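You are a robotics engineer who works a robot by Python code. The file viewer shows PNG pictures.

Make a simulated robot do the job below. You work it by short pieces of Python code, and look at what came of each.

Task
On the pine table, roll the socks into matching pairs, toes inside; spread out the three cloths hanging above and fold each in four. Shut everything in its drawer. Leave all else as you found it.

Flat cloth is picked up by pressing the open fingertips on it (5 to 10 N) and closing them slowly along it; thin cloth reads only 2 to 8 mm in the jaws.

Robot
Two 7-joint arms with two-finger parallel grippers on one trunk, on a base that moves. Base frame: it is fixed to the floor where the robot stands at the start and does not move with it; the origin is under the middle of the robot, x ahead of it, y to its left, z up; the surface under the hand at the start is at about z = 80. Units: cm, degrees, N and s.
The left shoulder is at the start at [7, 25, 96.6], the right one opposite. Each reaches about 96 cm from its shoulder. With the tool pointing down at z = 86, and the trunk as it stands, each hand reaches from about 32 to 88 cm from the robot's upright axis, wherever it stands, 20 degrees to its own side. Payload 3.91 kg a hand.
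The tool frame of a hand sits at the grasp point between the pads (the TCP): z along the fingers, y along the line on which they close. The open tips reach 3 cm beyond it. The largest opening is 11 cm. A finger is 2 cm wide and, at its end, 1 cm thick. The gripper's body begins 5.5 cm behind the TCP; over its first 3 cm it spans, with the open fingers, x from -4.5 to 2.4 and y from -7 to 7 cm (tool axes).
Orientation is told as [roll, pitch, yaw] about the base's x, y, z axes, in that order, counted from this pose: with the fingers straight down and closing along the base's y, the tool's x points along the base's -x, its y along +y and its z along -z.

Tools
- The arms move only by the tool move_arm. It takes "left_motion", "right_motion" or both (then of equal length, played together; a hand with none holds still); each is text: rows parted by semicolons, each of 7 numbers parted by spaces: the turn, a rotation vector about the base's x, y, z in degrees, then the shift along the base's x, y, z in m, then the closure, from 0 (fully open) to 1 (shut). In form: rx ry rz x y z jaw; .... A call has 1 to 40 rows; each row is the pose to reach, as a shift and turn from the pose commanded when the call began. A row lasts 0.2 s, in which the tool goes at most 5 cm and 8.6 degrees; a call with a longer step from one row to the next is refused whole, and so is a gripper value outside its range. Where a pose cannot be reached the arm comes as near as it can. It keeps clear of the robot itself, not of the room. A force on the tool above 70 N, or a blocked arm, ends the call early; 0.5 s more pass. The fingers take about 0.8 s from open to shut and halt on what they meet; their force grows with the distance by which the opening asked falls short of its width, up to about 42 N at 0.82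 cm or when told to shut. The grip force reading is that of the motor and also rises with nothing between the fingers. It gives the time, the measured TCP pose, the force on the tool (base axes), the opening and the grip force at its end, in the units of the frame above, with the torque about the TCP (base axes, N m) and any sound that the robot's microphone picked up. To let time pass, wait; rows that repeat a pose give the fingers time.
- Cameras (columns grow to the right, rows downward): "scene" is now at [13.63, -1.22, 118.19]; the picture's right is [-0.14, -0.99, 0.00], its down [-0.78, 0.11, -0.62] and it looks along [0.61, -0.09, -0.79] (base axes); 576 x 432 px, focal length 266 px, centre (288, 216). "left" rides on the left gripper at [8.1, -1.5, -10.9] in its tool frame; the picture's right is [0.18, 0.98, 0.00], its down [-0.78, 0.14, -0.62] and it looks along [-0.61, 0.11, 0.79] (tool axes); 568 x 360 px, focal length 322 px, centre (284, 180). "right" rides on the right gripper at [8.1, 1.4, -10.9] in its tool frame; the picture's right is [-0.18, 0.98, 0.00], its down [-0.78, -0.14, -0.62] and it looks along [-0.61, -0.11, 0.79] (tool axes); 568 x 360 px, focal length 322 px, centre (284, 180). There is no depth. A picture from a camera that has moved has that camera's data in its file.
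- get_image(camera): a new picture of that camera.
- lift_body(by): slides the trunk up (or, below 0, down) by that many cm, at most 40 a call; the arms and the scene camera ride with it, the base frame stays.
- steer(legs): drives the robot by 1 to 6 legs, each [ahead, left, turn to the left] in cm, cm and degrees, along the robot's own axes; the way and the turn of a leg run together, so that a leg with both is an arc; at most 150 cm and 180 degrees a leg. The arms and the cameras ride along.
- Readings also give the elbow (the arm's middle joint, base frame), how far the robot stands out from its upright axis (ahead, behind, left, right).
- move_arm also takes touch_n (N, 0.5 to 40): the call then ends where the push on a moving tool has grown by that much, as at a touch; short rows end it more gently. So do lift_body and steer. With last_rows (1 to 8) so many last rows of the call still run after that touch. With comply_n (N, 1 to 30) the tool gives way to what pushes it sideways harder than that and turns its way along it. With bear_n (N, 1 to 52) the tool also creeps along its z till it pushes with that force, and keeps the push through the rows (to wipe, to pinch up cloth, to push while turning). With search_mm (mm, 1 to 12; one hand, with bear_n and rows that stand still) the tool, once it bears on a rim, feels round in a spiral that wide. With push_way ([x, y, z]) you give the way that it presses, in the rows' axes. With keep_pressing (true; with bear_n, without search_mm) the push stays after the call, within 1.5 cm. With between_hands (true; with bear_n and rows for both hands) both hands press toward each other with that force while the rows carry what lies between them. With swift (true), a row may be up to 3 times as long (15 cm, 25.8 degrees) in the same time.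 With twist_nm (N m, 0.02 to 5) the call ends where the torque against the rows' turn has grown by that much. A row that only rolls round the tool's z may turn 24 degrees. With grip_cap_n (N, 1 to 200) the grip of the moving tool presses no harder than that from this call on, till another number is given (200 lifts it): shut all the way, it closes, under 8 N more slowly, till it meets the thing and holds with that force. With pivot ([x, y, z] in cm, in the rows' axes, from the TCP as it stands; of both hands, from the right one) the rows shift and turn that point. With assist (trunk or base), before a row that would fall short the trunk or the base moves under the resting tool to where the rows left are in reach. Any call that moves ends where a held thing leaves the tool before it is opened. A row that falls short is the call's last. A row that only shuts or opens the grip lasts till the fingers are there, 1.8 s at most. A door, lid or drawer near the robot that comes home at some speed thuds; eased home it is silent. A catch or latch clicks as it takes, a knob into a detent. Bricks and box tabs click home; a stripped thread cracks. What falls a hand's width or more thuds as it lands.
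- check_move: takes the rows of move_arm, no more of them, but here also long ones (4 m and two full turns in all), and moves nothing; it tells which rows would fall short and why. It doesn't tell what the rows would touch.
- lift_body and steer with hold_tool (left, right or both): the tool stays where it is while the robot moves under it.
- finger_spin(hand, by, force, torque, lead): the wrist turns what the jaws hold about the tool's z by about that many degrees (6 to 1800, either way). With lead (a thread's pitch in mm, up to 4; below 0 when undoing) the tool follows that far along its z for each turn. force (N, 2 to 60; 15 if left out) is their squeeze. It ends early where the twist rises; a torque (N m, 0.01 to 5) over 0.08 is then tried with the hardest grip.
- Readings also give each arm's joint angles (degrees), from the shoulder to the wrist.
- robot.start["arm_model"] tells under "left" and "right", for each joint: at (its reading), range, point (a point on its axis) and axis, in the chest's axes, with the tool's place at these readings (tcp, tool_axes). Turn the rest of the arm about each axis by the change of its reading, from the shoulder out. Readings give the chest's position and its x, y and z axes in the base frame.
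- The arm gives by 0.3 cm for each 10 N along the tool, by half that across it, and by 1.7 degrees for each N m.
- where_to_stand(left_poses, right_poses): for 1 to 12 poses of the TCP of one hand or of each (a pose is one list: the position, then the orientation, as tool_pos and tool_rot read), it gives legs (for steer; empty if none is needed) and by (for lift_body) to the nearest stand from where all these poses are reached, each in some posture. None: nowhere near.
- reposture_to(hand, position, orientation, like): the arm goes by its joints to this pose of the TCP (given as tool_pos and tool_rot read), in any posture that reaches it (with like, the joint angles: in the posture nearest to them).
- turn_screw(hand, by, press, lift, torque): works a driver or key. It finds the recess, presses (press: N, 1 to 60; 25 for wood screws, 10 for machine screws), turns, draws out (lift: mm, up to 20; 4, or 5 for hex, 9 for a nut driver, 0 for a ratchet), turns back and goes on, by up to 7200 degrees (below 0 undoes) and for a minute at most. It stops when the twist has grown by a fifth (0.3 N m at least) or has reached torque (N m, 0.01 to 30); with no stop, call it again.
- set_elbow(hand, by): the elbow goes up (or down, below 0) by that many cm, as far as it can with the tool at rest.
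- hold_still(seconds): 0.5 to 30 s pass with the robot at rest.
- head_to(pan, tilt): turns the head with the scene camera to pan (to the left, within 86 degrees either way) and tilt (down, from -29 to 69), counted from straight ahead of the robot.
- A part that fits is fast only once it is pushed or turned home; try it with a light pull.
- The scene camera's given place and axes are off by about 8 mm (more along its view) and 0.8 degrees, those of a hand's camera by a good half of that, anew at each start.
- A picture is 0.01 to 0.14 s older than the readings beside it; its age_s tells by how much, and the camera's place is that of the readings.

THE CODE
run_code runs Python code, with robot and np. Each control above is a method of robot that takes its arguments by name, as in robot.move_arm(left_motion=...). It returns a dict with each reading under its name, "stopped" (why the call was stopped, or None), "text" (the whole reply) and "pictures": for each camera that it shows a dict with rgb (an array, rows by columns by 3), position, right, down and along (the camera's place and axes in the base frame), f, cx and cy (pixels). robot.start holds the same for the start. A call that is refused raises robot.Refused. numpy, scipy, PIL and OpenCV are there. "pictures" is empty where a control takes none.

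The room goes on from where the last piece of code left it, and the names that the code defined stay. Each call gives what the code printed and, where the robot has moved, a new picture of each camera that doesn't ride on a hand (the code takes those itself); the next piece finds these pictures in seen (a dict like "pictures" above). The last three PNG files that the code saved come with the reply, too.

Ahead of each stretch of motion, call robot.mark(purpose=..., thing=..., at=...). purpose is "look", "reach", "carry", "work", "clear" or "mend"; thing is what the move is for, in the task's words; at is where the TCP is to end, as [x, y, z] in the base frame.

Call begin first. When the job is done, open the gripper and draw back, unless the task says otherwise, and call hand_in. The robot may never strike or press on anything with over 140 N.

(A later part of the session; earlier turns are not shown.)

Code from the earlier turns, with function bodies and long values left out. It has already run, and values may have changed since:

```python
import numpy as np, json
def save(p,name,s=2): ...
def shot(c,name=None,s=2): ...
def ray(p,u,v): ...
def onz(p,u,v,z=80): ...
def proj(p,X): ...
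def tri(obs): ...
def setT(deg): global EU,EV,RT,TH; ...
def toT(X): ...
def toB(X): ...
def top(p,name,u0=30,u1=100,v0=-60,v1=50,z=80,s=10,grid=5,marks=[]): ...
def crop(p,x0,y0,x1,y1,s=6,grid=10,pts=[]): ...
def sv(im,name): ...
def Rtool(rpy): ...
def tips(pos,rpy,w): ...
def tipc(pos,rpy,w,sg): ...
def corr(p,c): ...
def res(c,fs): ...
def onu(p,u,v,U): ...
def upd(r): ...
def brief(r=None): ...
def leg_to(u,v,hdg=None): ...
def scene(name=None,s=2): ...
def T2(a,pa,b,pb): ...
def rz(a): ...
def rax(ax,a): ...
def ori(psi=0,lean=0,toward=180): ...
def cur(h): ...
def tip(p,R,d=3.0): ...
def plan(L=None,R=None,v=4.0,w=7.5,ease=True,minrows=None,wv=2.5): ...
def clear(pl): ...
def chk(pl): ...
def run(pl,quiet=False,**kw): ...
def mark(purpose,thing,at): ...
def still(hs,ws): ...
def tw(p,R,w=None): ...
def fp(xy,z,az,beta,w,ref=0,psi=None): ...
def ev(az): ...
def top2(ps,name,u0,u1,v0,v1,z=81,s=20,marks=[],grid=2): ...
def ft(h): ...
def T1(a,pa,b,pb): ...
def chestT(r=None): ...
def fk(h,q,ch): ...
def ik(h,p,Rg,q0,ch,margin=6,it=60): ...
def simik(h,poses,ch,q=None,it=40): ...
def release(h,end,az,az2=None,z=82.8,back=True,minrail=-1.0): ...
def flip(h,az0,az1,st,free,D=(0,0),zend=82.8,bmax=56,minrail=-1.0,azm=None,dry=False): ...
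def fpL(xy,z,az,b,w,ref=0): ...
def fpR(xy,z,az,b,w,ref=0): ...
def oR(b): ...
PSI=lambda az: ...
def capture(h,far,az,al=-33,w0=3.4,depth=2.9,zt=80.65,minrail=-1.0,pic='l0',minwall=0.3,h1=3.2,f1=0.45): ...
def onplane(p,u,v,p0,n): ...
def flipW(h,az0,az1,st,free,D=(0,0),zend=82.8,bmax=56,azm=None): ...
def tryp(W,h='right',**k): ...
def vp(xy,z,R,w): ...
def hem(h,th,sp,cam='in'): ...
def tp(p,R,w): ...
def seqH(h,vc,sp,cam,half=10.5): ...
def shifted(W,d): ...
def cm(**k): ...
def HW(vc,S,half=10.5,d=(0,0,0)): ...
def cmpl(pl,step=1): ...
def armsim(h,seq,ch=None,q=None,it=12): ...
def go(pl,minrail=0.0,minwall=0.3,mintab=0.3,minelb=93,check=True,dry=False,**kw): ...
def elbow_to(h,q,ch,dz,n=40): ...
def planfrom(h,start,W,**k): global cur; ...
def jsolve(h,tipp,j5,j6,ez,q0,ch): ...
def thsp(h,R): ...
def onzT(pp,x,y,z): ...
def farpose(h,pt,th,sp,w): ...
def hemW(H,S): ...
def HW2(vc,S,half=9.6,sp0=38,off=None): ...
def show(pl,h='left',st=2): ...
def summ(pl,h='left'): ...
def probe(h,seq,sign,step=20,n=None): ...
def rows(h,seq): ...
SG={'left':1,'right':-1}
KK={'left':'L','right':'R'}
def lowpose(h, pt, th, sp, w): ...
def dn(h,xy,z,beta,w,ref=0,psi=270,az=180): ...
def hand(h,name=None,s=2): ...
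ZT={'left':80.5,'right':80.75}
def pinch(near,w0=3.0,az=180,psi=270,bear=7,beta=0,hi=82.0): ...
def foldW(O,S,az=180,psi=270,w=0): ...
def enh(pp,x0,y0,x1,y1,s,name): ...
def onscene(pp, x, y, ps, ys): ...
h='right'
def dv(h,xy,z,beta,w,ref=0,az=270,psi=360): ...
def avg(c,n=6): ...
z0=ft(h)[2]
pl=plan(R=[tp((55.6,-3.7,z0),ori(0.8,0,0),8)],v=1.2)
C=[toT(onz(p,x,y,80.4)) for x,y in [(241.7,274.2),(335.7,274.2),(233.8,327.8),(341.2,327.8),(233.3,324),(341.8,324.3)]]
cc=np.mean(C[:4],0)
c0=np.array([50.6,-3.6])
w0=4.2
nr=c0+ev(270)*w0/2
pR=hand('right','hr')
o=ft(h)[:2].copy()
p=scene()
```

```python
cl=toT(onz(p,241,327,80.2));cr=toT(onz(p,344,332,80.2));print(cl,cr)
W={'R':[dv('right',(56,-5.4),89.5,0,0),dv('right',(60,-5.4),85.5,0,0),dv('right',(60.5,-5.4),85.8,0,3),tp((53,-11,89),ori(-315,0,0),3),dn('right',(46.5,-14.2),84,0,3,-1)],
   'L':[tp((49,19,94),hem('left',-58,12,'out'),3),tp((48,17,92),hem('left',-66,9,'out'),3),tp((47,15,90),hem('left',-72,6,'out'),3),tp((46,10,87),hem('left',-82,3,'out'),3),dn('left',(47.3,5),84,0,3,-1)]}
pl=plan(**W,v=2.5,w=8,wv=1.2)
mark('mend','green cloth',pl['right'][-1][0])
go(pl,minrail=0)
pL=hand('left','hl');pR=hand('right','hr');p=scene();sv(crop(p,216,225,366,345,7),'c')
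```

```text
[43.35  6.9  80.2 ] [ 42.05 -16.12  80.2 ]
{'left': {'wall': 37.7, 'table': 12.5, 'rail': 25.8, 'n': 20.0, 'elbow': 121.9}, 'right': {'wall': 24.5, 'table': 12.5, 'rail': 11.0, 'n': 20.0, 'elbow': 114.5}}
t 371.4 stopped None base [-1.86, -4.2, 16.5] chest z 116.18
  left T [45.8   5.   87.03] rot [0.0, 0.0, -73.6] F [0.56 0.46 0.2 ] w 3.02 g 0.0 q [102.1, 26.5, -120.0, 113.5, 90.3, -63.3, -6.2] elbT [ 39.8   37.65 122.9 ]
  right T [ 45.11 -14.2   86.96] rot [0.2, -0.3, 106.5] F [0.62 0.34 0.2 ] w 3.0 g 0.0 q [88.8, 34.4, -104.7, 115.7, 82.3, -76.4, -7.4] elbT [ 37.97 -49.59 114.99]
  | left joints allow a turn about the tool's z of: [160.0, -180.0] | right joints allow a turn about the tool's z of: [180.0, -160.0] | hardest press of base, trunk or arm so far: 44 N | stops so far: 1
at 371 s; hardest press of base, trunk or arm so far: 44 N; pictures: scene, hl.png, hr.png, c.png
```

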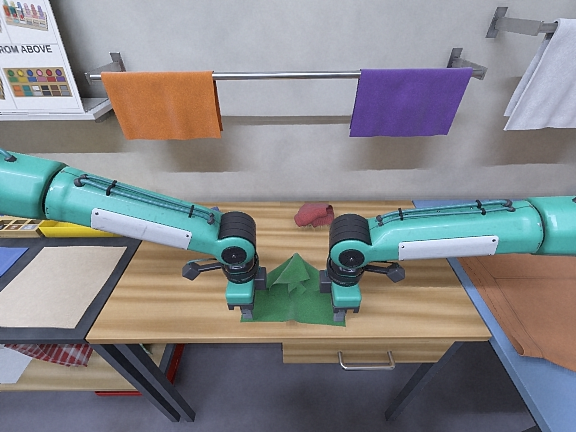

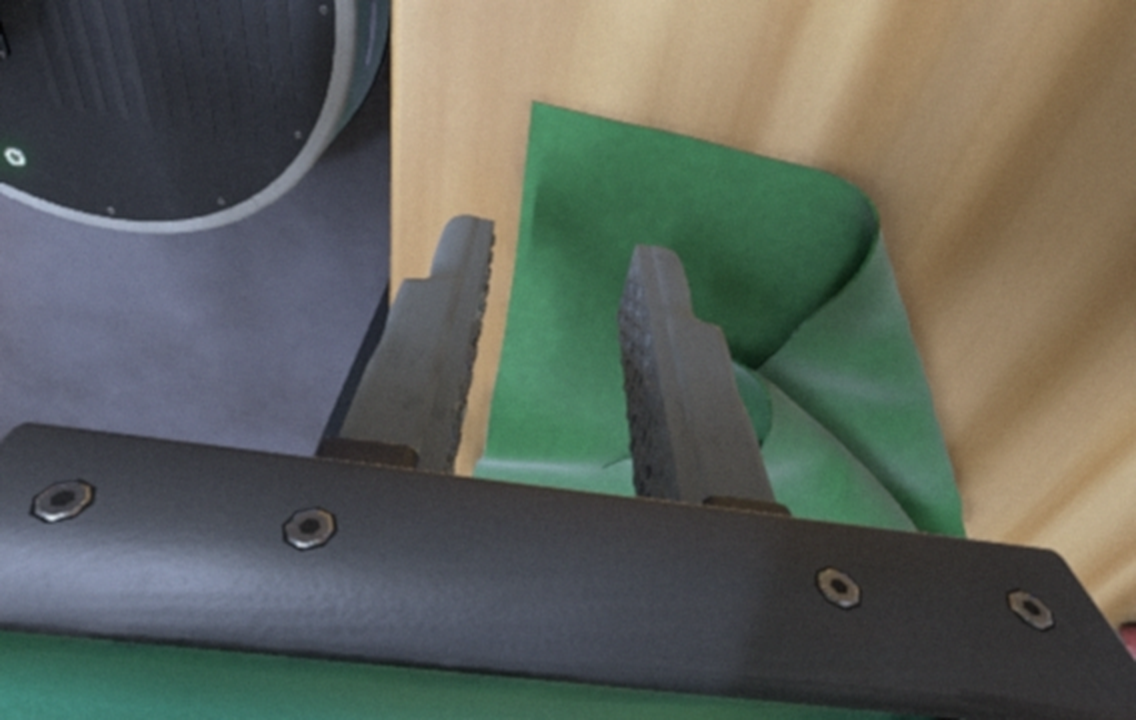

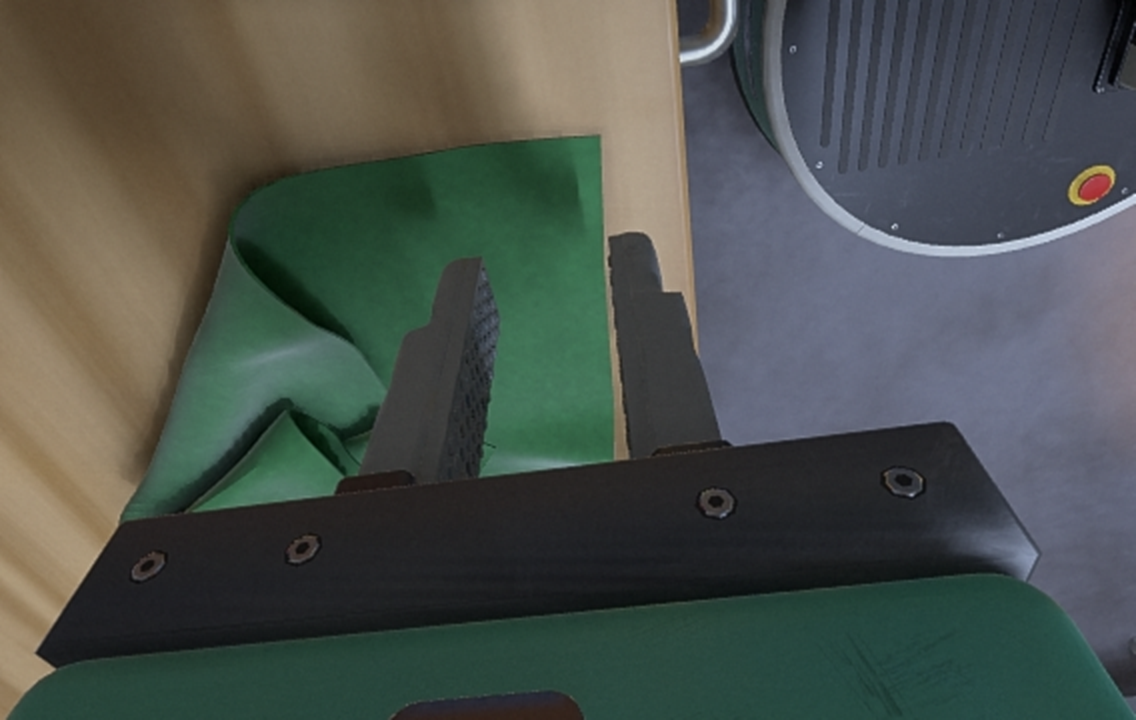

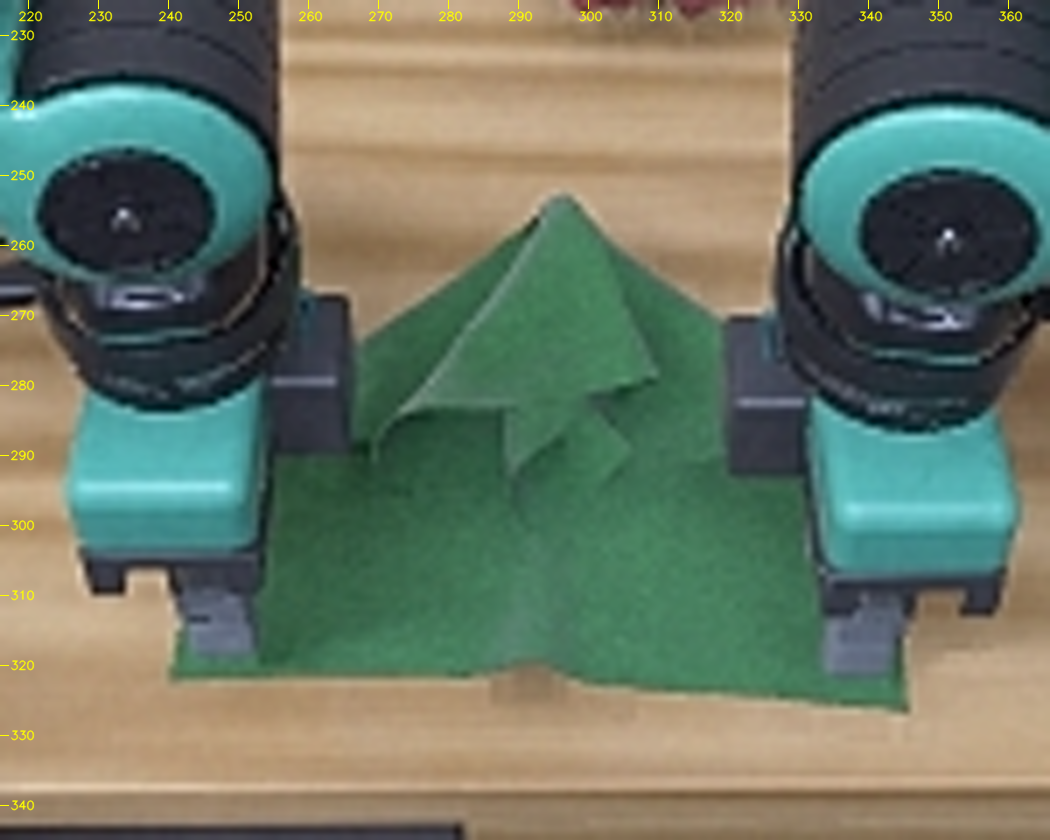

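```python
a=onzT(pL,533,101,80.35);a2=onzT(pL,520,220,80.35);b=onzT(pR,600,135,80.6);b2=onzT(pR,605,250,80.6);print(a,a2,b,b2)
near={'left':np.array([(a[0]+a2[0])/2+3.75,a[1]-1.7]),'right':np.array([(b[0]+b2[0])/2+3.75,b[1]+1.7])};print(near)
pinch(near,az=0);print(ft('left'),ft('right'))
pL=hand('left','hl');pR=hand('right','hr')
```

```text
[44.59  7.78 80.35] [44.72  4.28 80.35] [ 43.37 -16.44  80.6 ] [ 43.7  -13.03  80.6 ]
{'left': array([48.41,  6.08]), 'right': array([ 47.28, -14.74])}
{'left': {'wall': 36.6, 'table': 9.0, 'rail': 25.0, 'n': 4.0, 'elbow': 120.6}, 'right': {'wall': 37.7, 'table': 9.2, 'rail': 26.0, 'n': 4.0, 'elbow': 113.3}}
t 379.2 stopped None base [-1.86, -4.2, 16.5] chest z 116.05
  left T [48.14  6.09 83.18] rot [0.0, 0.1, -73.6] F [-0.97  0.6   6.8 ] w 0.0 g 17.3 q [98.4, 26.3, -122.0, 108.1, 88.5, -60.9, -10.2] elbT [ 40.28  37.51 120.4 ]
  right T [ 46.98 -14.66  83.36] rot [0.2, 0.1, 106.7] F [-1.2  -0.16  6.8 ] w 0.0 g 12.4 q [85.6, 33.5, -106.0, 110.8, 79.8, -74.3, -10.8] elbT [ 38.18 -49.18 112.89]
  | left joints allow a turn about the tool's z of: [160.0, -180.0] | right joints allow a turn about the tool's z of: [190.0, -160.0] | hardest press of base, trunk or arm so far: 44 N | stops so far: 1
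[48.14  6.1  80.18] [ 46.97 -14.66  80.36]
at 379 s; hardest press of base, trunk or arm so far: 44 N; pictures: scene, hl.png, hr.png
```

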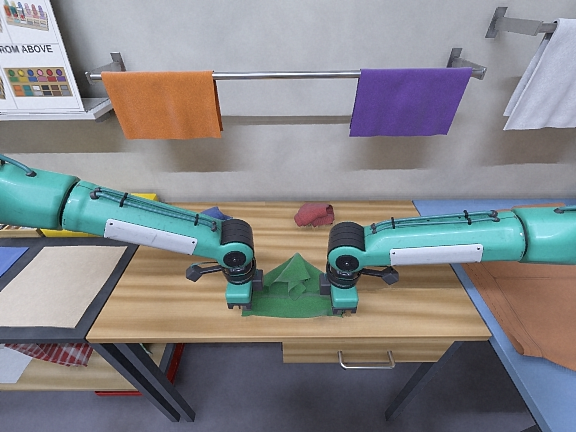

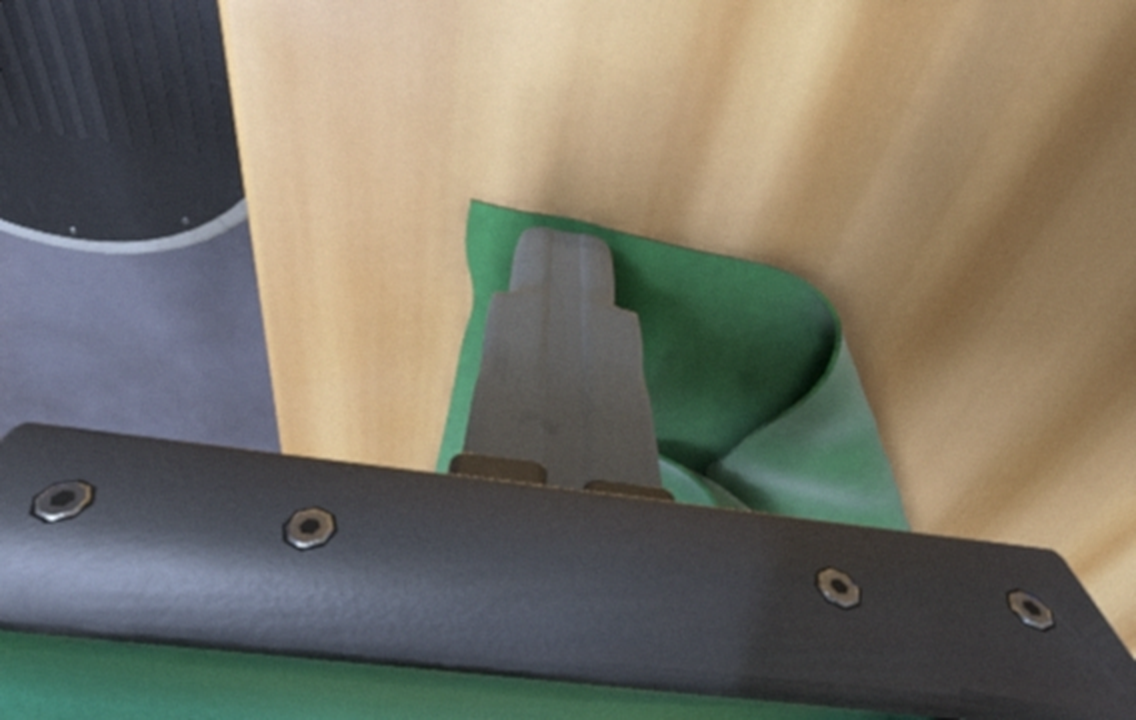

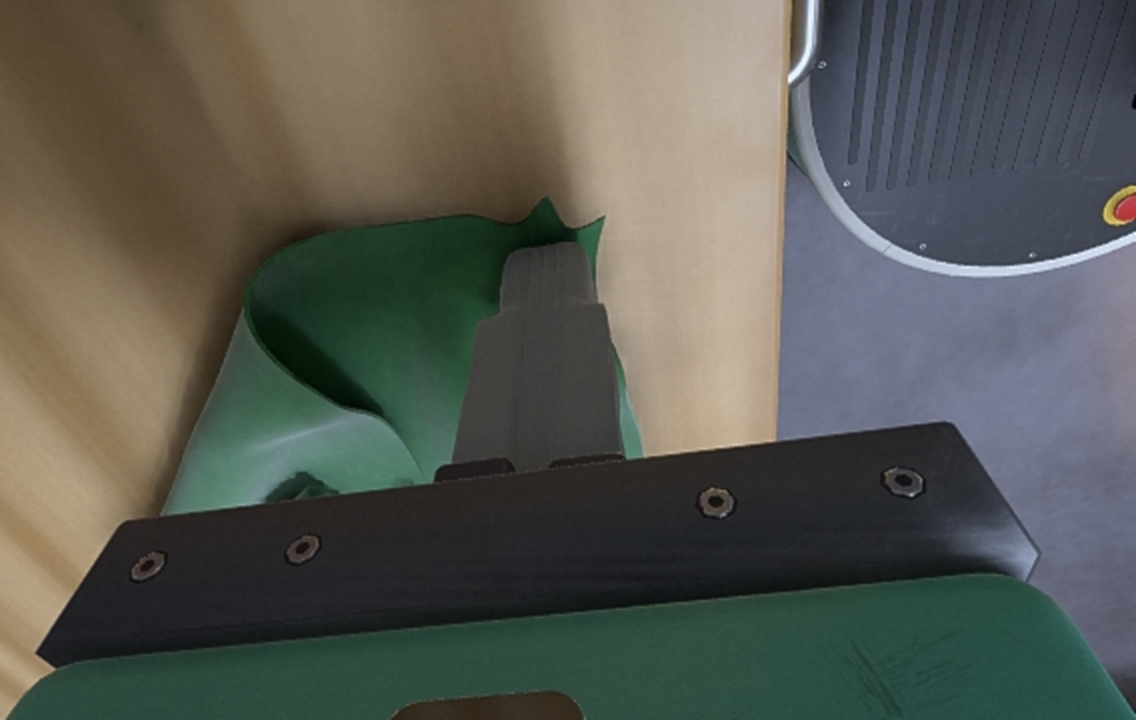

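```python
a=onzT(pL,471,200,80.35);a2=onzT(pL,470,290,80.35);b=onzT(pR,605,216,80.6);b2=onzT(pR,596,280,80.6);print(a,a2,b,b2)
w0=5.6
near={'left':np.array([a2[0]+0.7+w0,a[1]-1.9]),'right':np.array([43.9+0.7+w0,-14.5])};print(near)
go(plan(**{KK[h]:[tp(ft(h)+[0,0,1.5],cur(h)[1],1.5),dn(h,near[h],82.2,0,w0,1,270,0)] for h in SG},v=2,wv=2),minrail=0,quiet=True)
pL=hand('left','hl');pR=hand('right','hr')
print(onzT(pR,640,190,80.6))
```

```text
[45.8   7.61 80.35] [45.99  5.18 80.35] [ 45.46 -16.32  80.6 ] [ 45.9  -14.69  80.6 ]
{'left': array([52.29,  5.71]), 'right': array([ 50.2, -14.5])}
{'left': {'wall': 34.0, 'table': 9.9, 'rail': 22.4, 'n': 4.0, 'elbow': 121.0}, 'right': {'wall': 36.1, 'table': 10.1, 'rail': 24.5, 'n': 4.0, 'elbow': 113.5}}
[ 44.96 -16.05  80.6 ]
at 380 s; hardest press of base, trunk or arm so far: 44 N; pictures: scene, hl.png, hr.png
```

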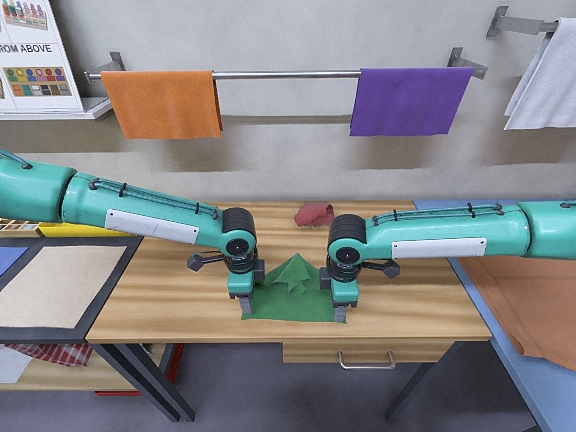

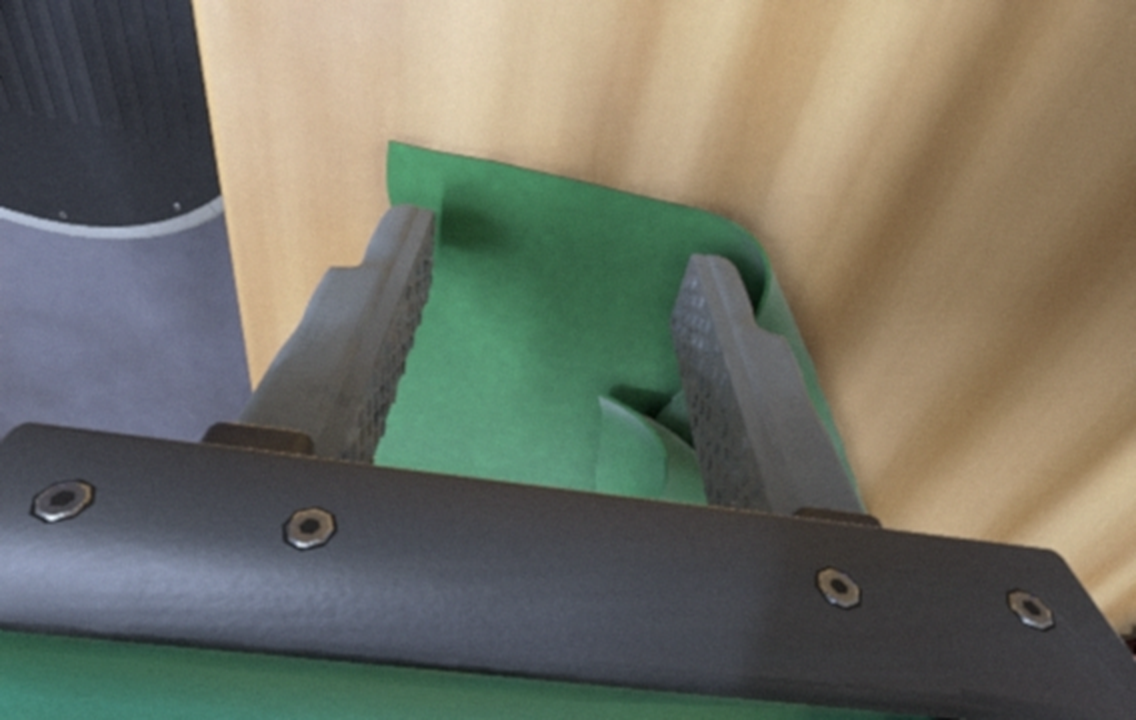

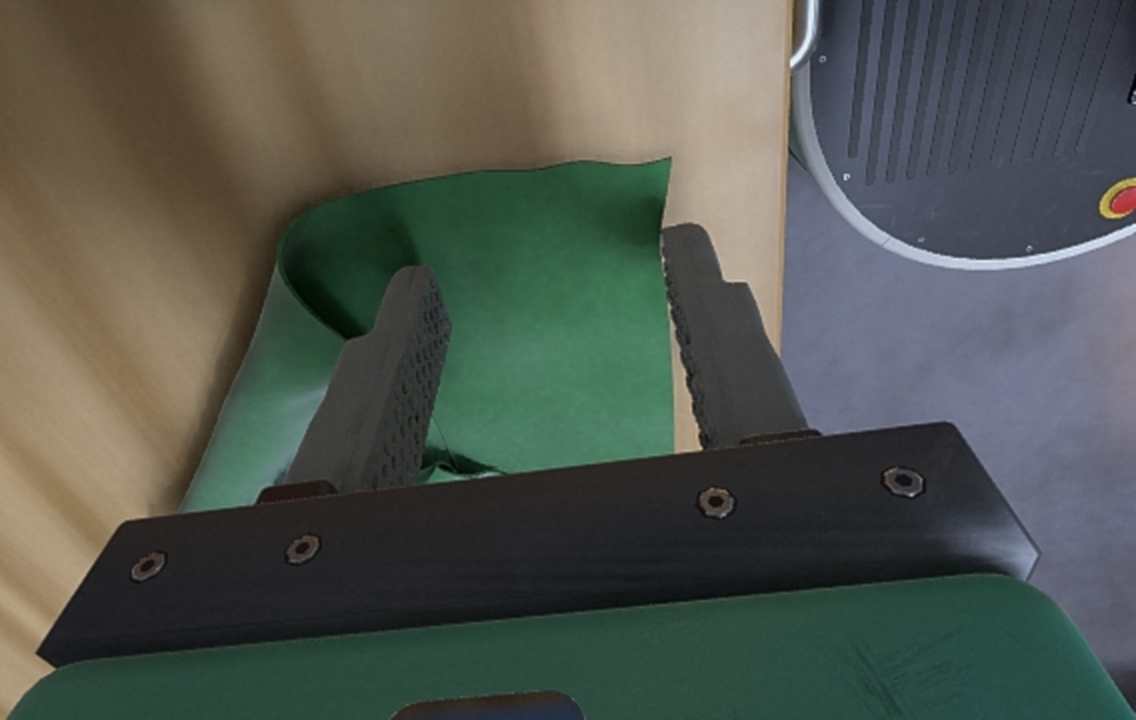

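```python
print(onzT(pL,388,200,80.35),onzT(pR,663,230,80.6))
def pinch(near,w0=5.6,az=180,psi=270,bear=7,beta=0,hi=None,step=0.55):
    if hi: W={KK[h]:[dn(h,near[h],hi,beta,w0,1,psi,az),dn(h,near[h],ZT[h],beta,w0,1,psi,az)] for h in near}
    else: W={KK[h]:[dn(h,near[h],ZT[h],beta,w0,1,psi,az)] for h in near}
    go(plan(**W,v=2),minrail=0,quiet=True)
    ws=list(np.arange(w0,0.7,-step))+[0]
    return run({h:[dn(h,near[h],ZT[h],beta,w,1,psi,az) for w in ws] for h in near},bear_n=bear)
ZT={'left':80.35,'right':80.55}
near={'left':np.array([52.2,5.7]),'right':np.array([50.9,-14.5])}
pinch(near,az=0);print(ft('left'),ft('right'))
pL=hand('left','hl');pR=hand('right','hr')
```

```text
[44.91  6.   80.35] [ 44.48 -14.86  80.6 ]
{'left': {'wall': 34.0, 'table': 8.8, 'rail': 22.7, 'n': 2.0, 'elbow': 120.0}, 'right': {'wall': 35.4, 'table': 9.0, 'rail': 24.2, 'n': 2.0, 'elbow': 112.8}}
t 383.8 stopped None base [-1.86, -4.2, 16.5] chest z 116.06
  left T [51.78  5.71 83.21] rot [0.2, -0.2, -73.3] F [-1.19 -0.48  5.1 ] w 0.85 g 28.5 q [96.8, 25.3, -119.9, 101.6, 90.6, -62.1, -15.4] elbT [ 40.69  36.86 119.51]
  right T [ 50.55 -14.47  83.39] rot [-0.5, -0.5, 106.6] F [-0.62  0.71  6.1 ] w 0.35 g 8.6 q [85.1, 32.3, -104.4, 105.0, 80.9, -74.1, -15.5] elbT [ 38.5  -48.41 112.6 ]
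  | left joints allow a turn about the tool's z of: [150.0, -190.0] | right joints allow a turn about the tool's z of: [190.0, -150.0] | hardest press of base, trunk or arm so far: 44 N | stops so far: 1
[51.8   5.7  80.21] [ 50.58 -14.44  80.39]
at 384 s; hardest press of base, trunk or arm so far: 44 N; pictures: scene, hl.png, hr.png
```

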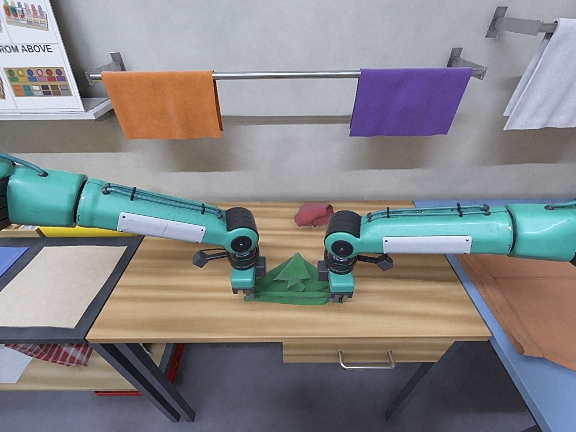

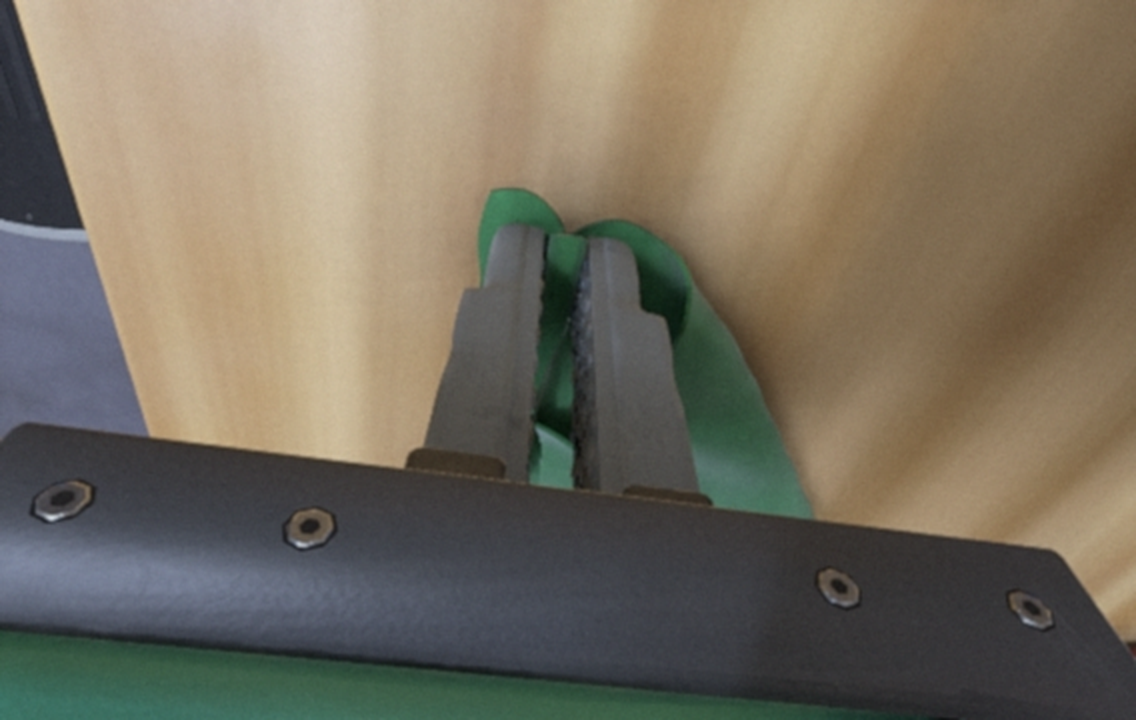

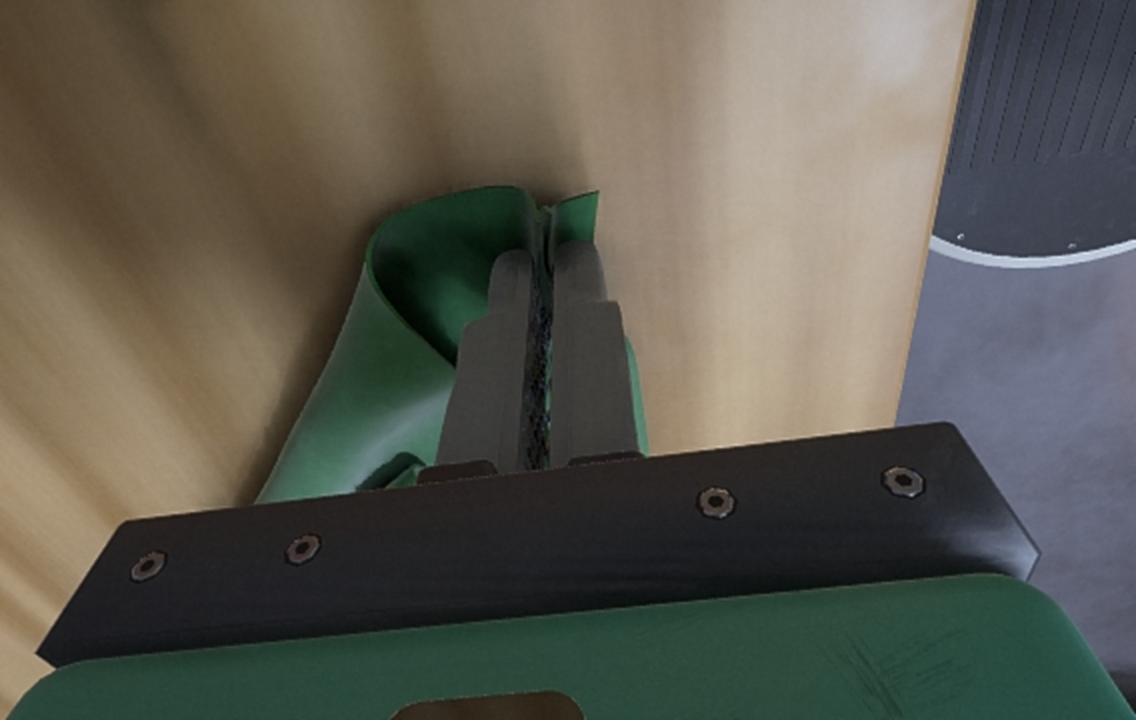

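```python
def TW(S,vl,vr,az=180):
    return {'L':[dn('left',(u,vl+d),z,b,w,0,270,az) for u,z,b,w,d in S],'R':[dn('right',(u,vr-d),z,b,w,0,270,az) for u,z,b,w,d in S]}
pl=plan(**TW([(51.6,84,4,0,0),(54,94,15,0,0.2),(60,103,25,0,0.35),(66,107,30,0,0.35)],5.9,-14.3),v=2.8)
mark('mend','green cloth',pl['left'][-1][0])
go(pl,minrail=0)
pL=hand('left','hl');p=scene('s0')
```

```text
{'left': {'wall': 22.7, 'table': 9.9, 'rail': 8.7, 'n': 13.0, 'elbow': 120.4}, 'right': {'wall': 22.7, 'table': 10.0, 'rail': 8.7, 'n': 13.0, 'elbow': 113.3}}
t 386.9 stopped None base [-1.86, -4.2, 16.5] chest z 116.17
  left T [ 64.63   6.18 109.43] rot [29.9, -0.1, -72.8] F [ 0.94 -1.74 -0.8 ] w 0.75 g 24.6 q [117.7, 27.0, -112.2, 97.4, 84.5, -67.4, -17.6] elbT [ 36.52  37.89 132.5 ]
  right T [ 64.55 -14.6  109.39] rot [-29.6, 0.1, 106.6] F [0.08 2.69 0.2 ] w 0.35 g 8.6 q [105.2, 31.2, -95.3, 98.0, 75.5, -79.3, -21.2] elbT [ 37.9 -47.6 125.3]
  | left joints allow a turn about the tool's z of: [150.0, -190.0] | right joints allow a turn about the tool's z of: [200.0, -150.0] | hardest press of base, trunk or arm so far: 44 N | stops so far: 1
at 388 s; hardest press of base, trunk or arm so far: 44 N; pictures: scene, hl.png, s0.png
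```

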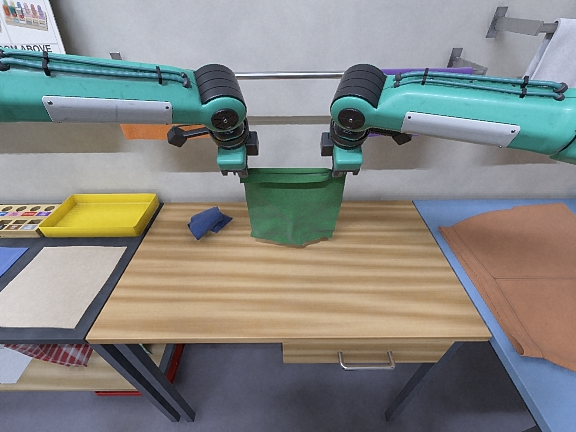

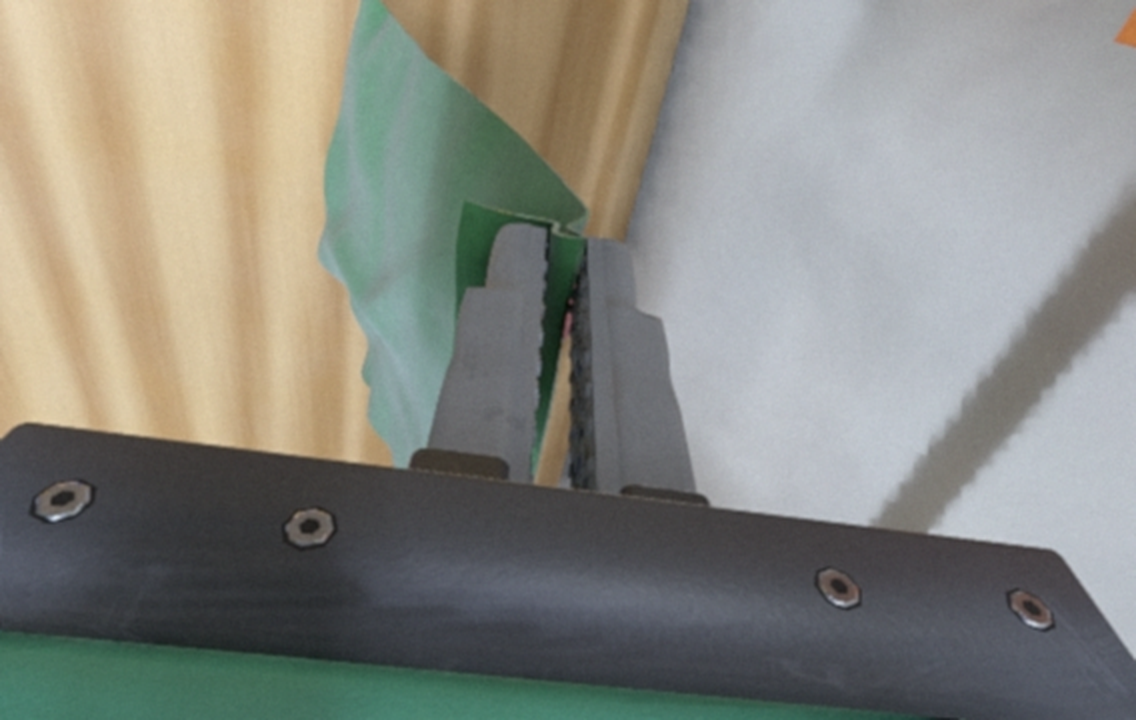

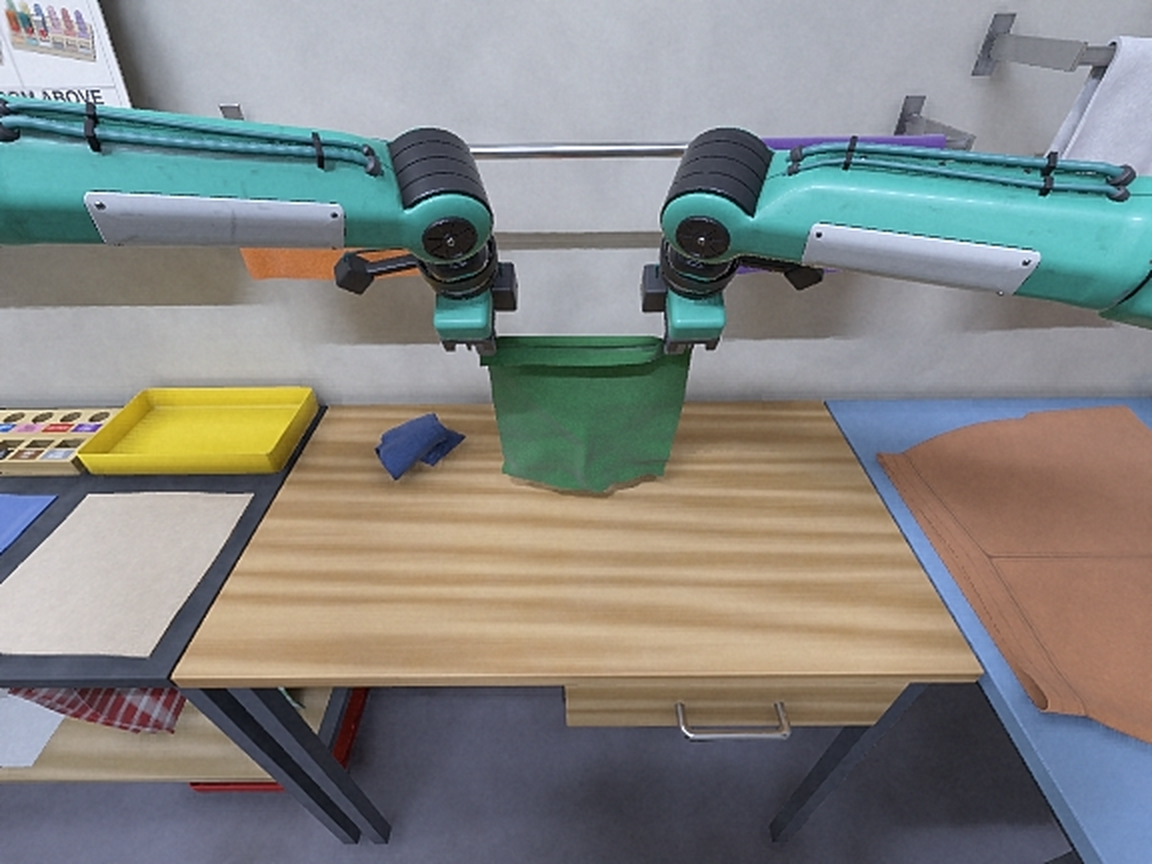

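```python
S=[(73.5,108.6,32,0,0.2),(71.5,106.6,32,0,0.2),(66,102,28,0,0.2),(56,92.5,18,0,0.2),(48,84.5,5,0,0.2)]
W=TW(S,5.9,-14.3)
W['L'].append(dn('left',(45.9,6.1),80.6,0,0));W['R'].append(dn('right',(45.2,-14.5),80.8,0,0))
pl=plan(**W,v=2.8);mark('mend','green cloth',pl['left'][-1][0]);go(pl,minrail=0)
far={h:ft(h)[:2]+[0.35,0] for h in SG};zz={h:ft(h)[2] for h in SG}
run({h:[dn(h,far[h],zz[h],0,w,-1) for w in (0,0,1.2,1.8,2.4,3.0,3.6,4.0)][1:] for h in SG},bear_n=3)
pL=hand('left','hl');pR=hand('right','hr');p=scene();top(p,'t1',35,75,-25,20,80.2,16)
```

```text
{'left': {'wall': 15.6, 'table': 9.1, 'rail': 1.6, 'n': 18.0, 'elbow': 120.2}, 'right': {'wall': 15.6, 'table': 9.3, 'rail': 1.6, 'n': 18.0, 'elbow': 112.7}}
t 392.0 stopped None base [-1.87, -4.2, 16.5] chest z 116.15
  left T [45.85  6.1  83.53] rot [0.1, 0.2, -73.5] F [ 0.16 -1.2   1.2 ] w 0.78 g 25.7 q [98.3, 27.3, -121.5, 112.4, 85.9, -61.8, -6.1] elbT [ 39.95  38.22 120.4 ]
  right T [ 45.19 -14.56  83.73] rot [-0.4, 0.1, 106.8] F [1.11 1.96 1.7 ] w 0.35 g 8.4 q [85.2, 34.3, -105.6, 114.5, 77.8, -75.2, -7.7] elbT [ 37.85 -49.57 112.82]
  | left joints allow a turn about the tool's z of: [160.0, -180.0] | right joints allow a turn about the tool's z of: [180.0, -160.0] | hardest press of base, trunk or arm so far: 44 N | stops so far: 1
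t 393.9 stopped None base [-1.86, -4.2, 16.5] chest z 116.15
  left T [44.17  6.16 83.17] rot [0.0, 0.1, -73.5] F [1.31 0.55 2.2 ] w 4.0 g 0.1 q [97.9, 27.6, -121.8, 114.9, 84.1, -61.7, -3.3] elbT [ 39.94  38.45 120.1 ]
  right T [ 43.6  -14.64  83.5 ] rot [0.1, 0.0, 106.7] F [1.23 0.26 2.6 ] w 4.0 g 0.6 q [84.6, 34.8, -105.7, 116.6, 77.2, -75.3, -6.0] elbT [ 37.65 -49.92 112.48]
  | left joints allow a turn about the tool's z of: [160.0, -180.0] | right joints allow a turn about the tool's z of: [180.0, -160.0] | hardest press of base, trunk or arm so far: 44 N | stops so far: 1
at 394 s; hardest press of base, trunk or arm so far: 44 N; pictures: scene, hl.png, hr.png, t1.png
```

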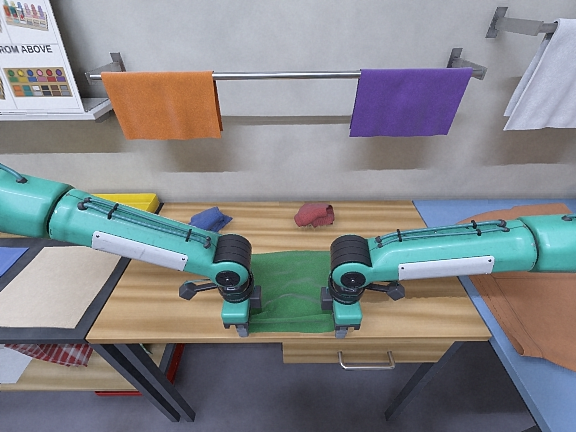

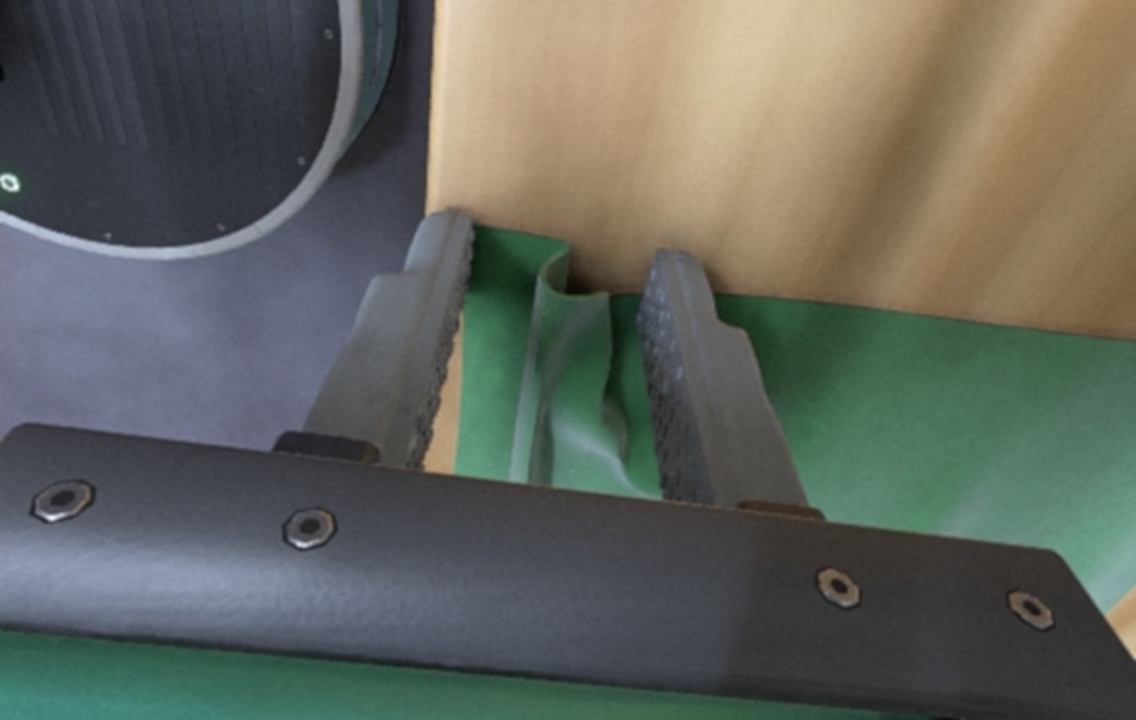

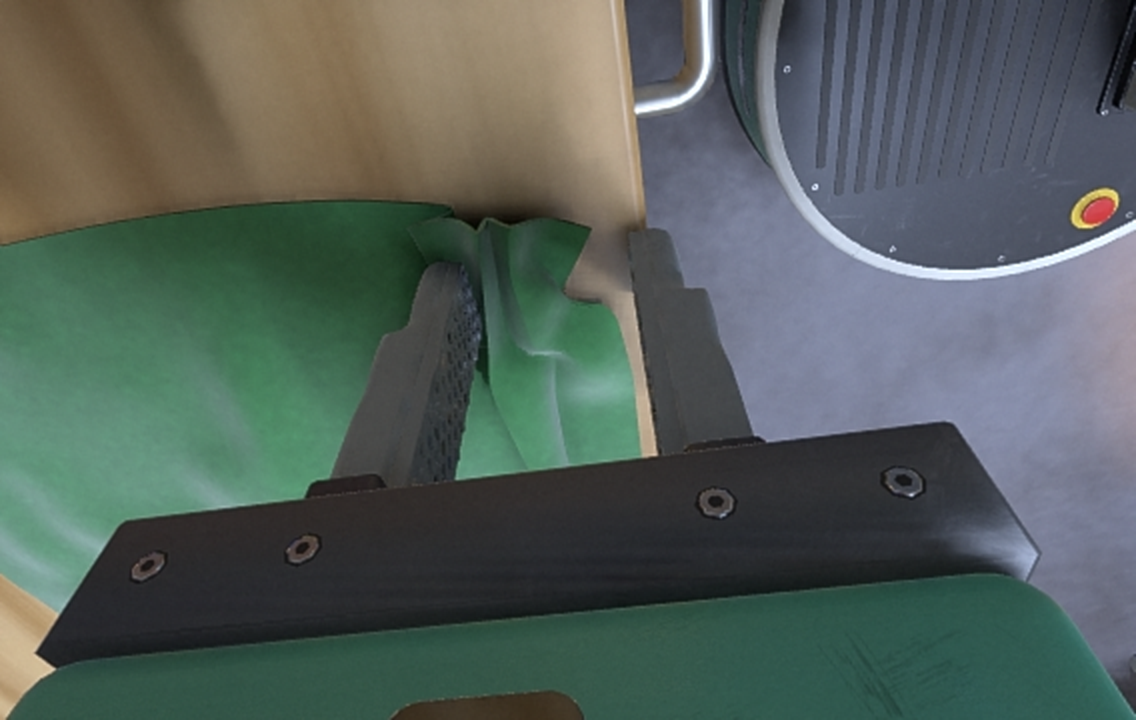

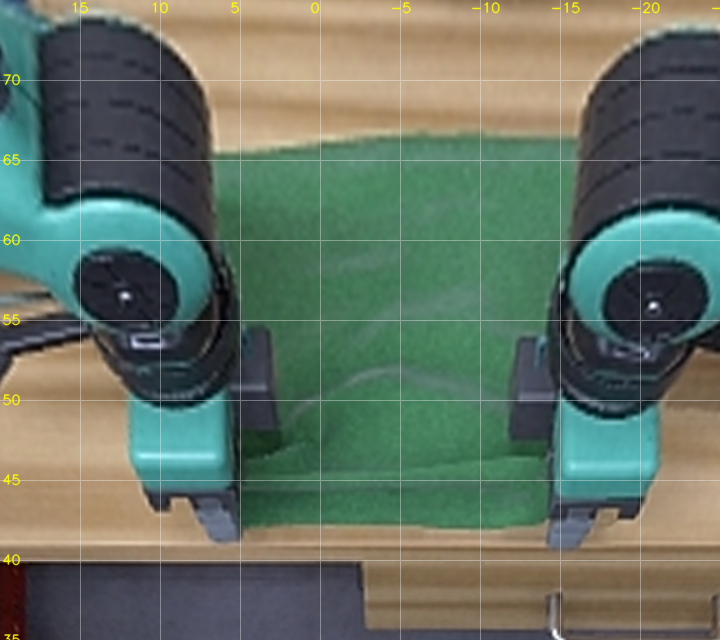

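```python
PV={'left':2.8,'right':-12.3}
W={KK[h]:[tp(ft(h)+[0,0,2.6],cur(h)[1],4),dn(h,(53,PV[h]),83,0,4),dn(h,(53.5,PV[h]),ZT[h]+0.1,0,4)] for h in SG}
mark('mend','green cloth',(46,2.8,83.3))
go(plan(**W,v=2.5),minrail=0,quiet=True)
run(plan(**{KK[h]:[dn(h,(53.4,PV[h]),ZT[h]+0.1,0,4),dn(h,(45.5,PV[h]),ZT[h]+0.1,0,4)] for h in SG},v=1.4,minrows=[1.5,1]),bear_n=3)
pL=hand('left','hl');pR=hand('right','hr');p=scene();sv(crop(p,216,265,366,385,7),'c')
```

```text
{'left': {'wall': 30.0, 'table': 8.9, 'rail': 18.7, 'n': 7.0, 'elbow': 118.9}, 'right': {'wall': 30.0, 'table': 9.1, 'rail': 18.7, 'n': 7.0, 'elbow': 112.4}}
t 398.1 stopped None base [-1.86, -4.2, 16.5] chest z 116.16
  left T [45.47  2.8  83.17] rot [0.3, -0.2, -73.1] F [1.4  0.83 2.7 ] w 4.0 g 0.0 q [96.0, 23.5, -119.0, 110.7, 85.2, -63.0, -2.7] elbT [ 41.2   35.67 119.2 ]
  right T [ 45.51 -12.25  83.33] rot [0.2, -0.1, 106.7] F [0.81 0.28 3.  ] w 3.98 g 0.4 q [83.2, 31.1, -103.5, 112.0, 77.9, -76.5, -7.0] elbT [ 38.83 -47.68 111.6 ]
  | left joints allow a turn about the tool's z of: [160.0, -180.0] | right joints allow a turn about the tool's z of: [180.0, -160.0] | hardest press of base, trunk or arm so far: 44 N | stops so far: 1
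at 399 s; hardest press of base, trunk or arm so far: 44 N; pictures: scene, hl.png, hr.png, c.png
```

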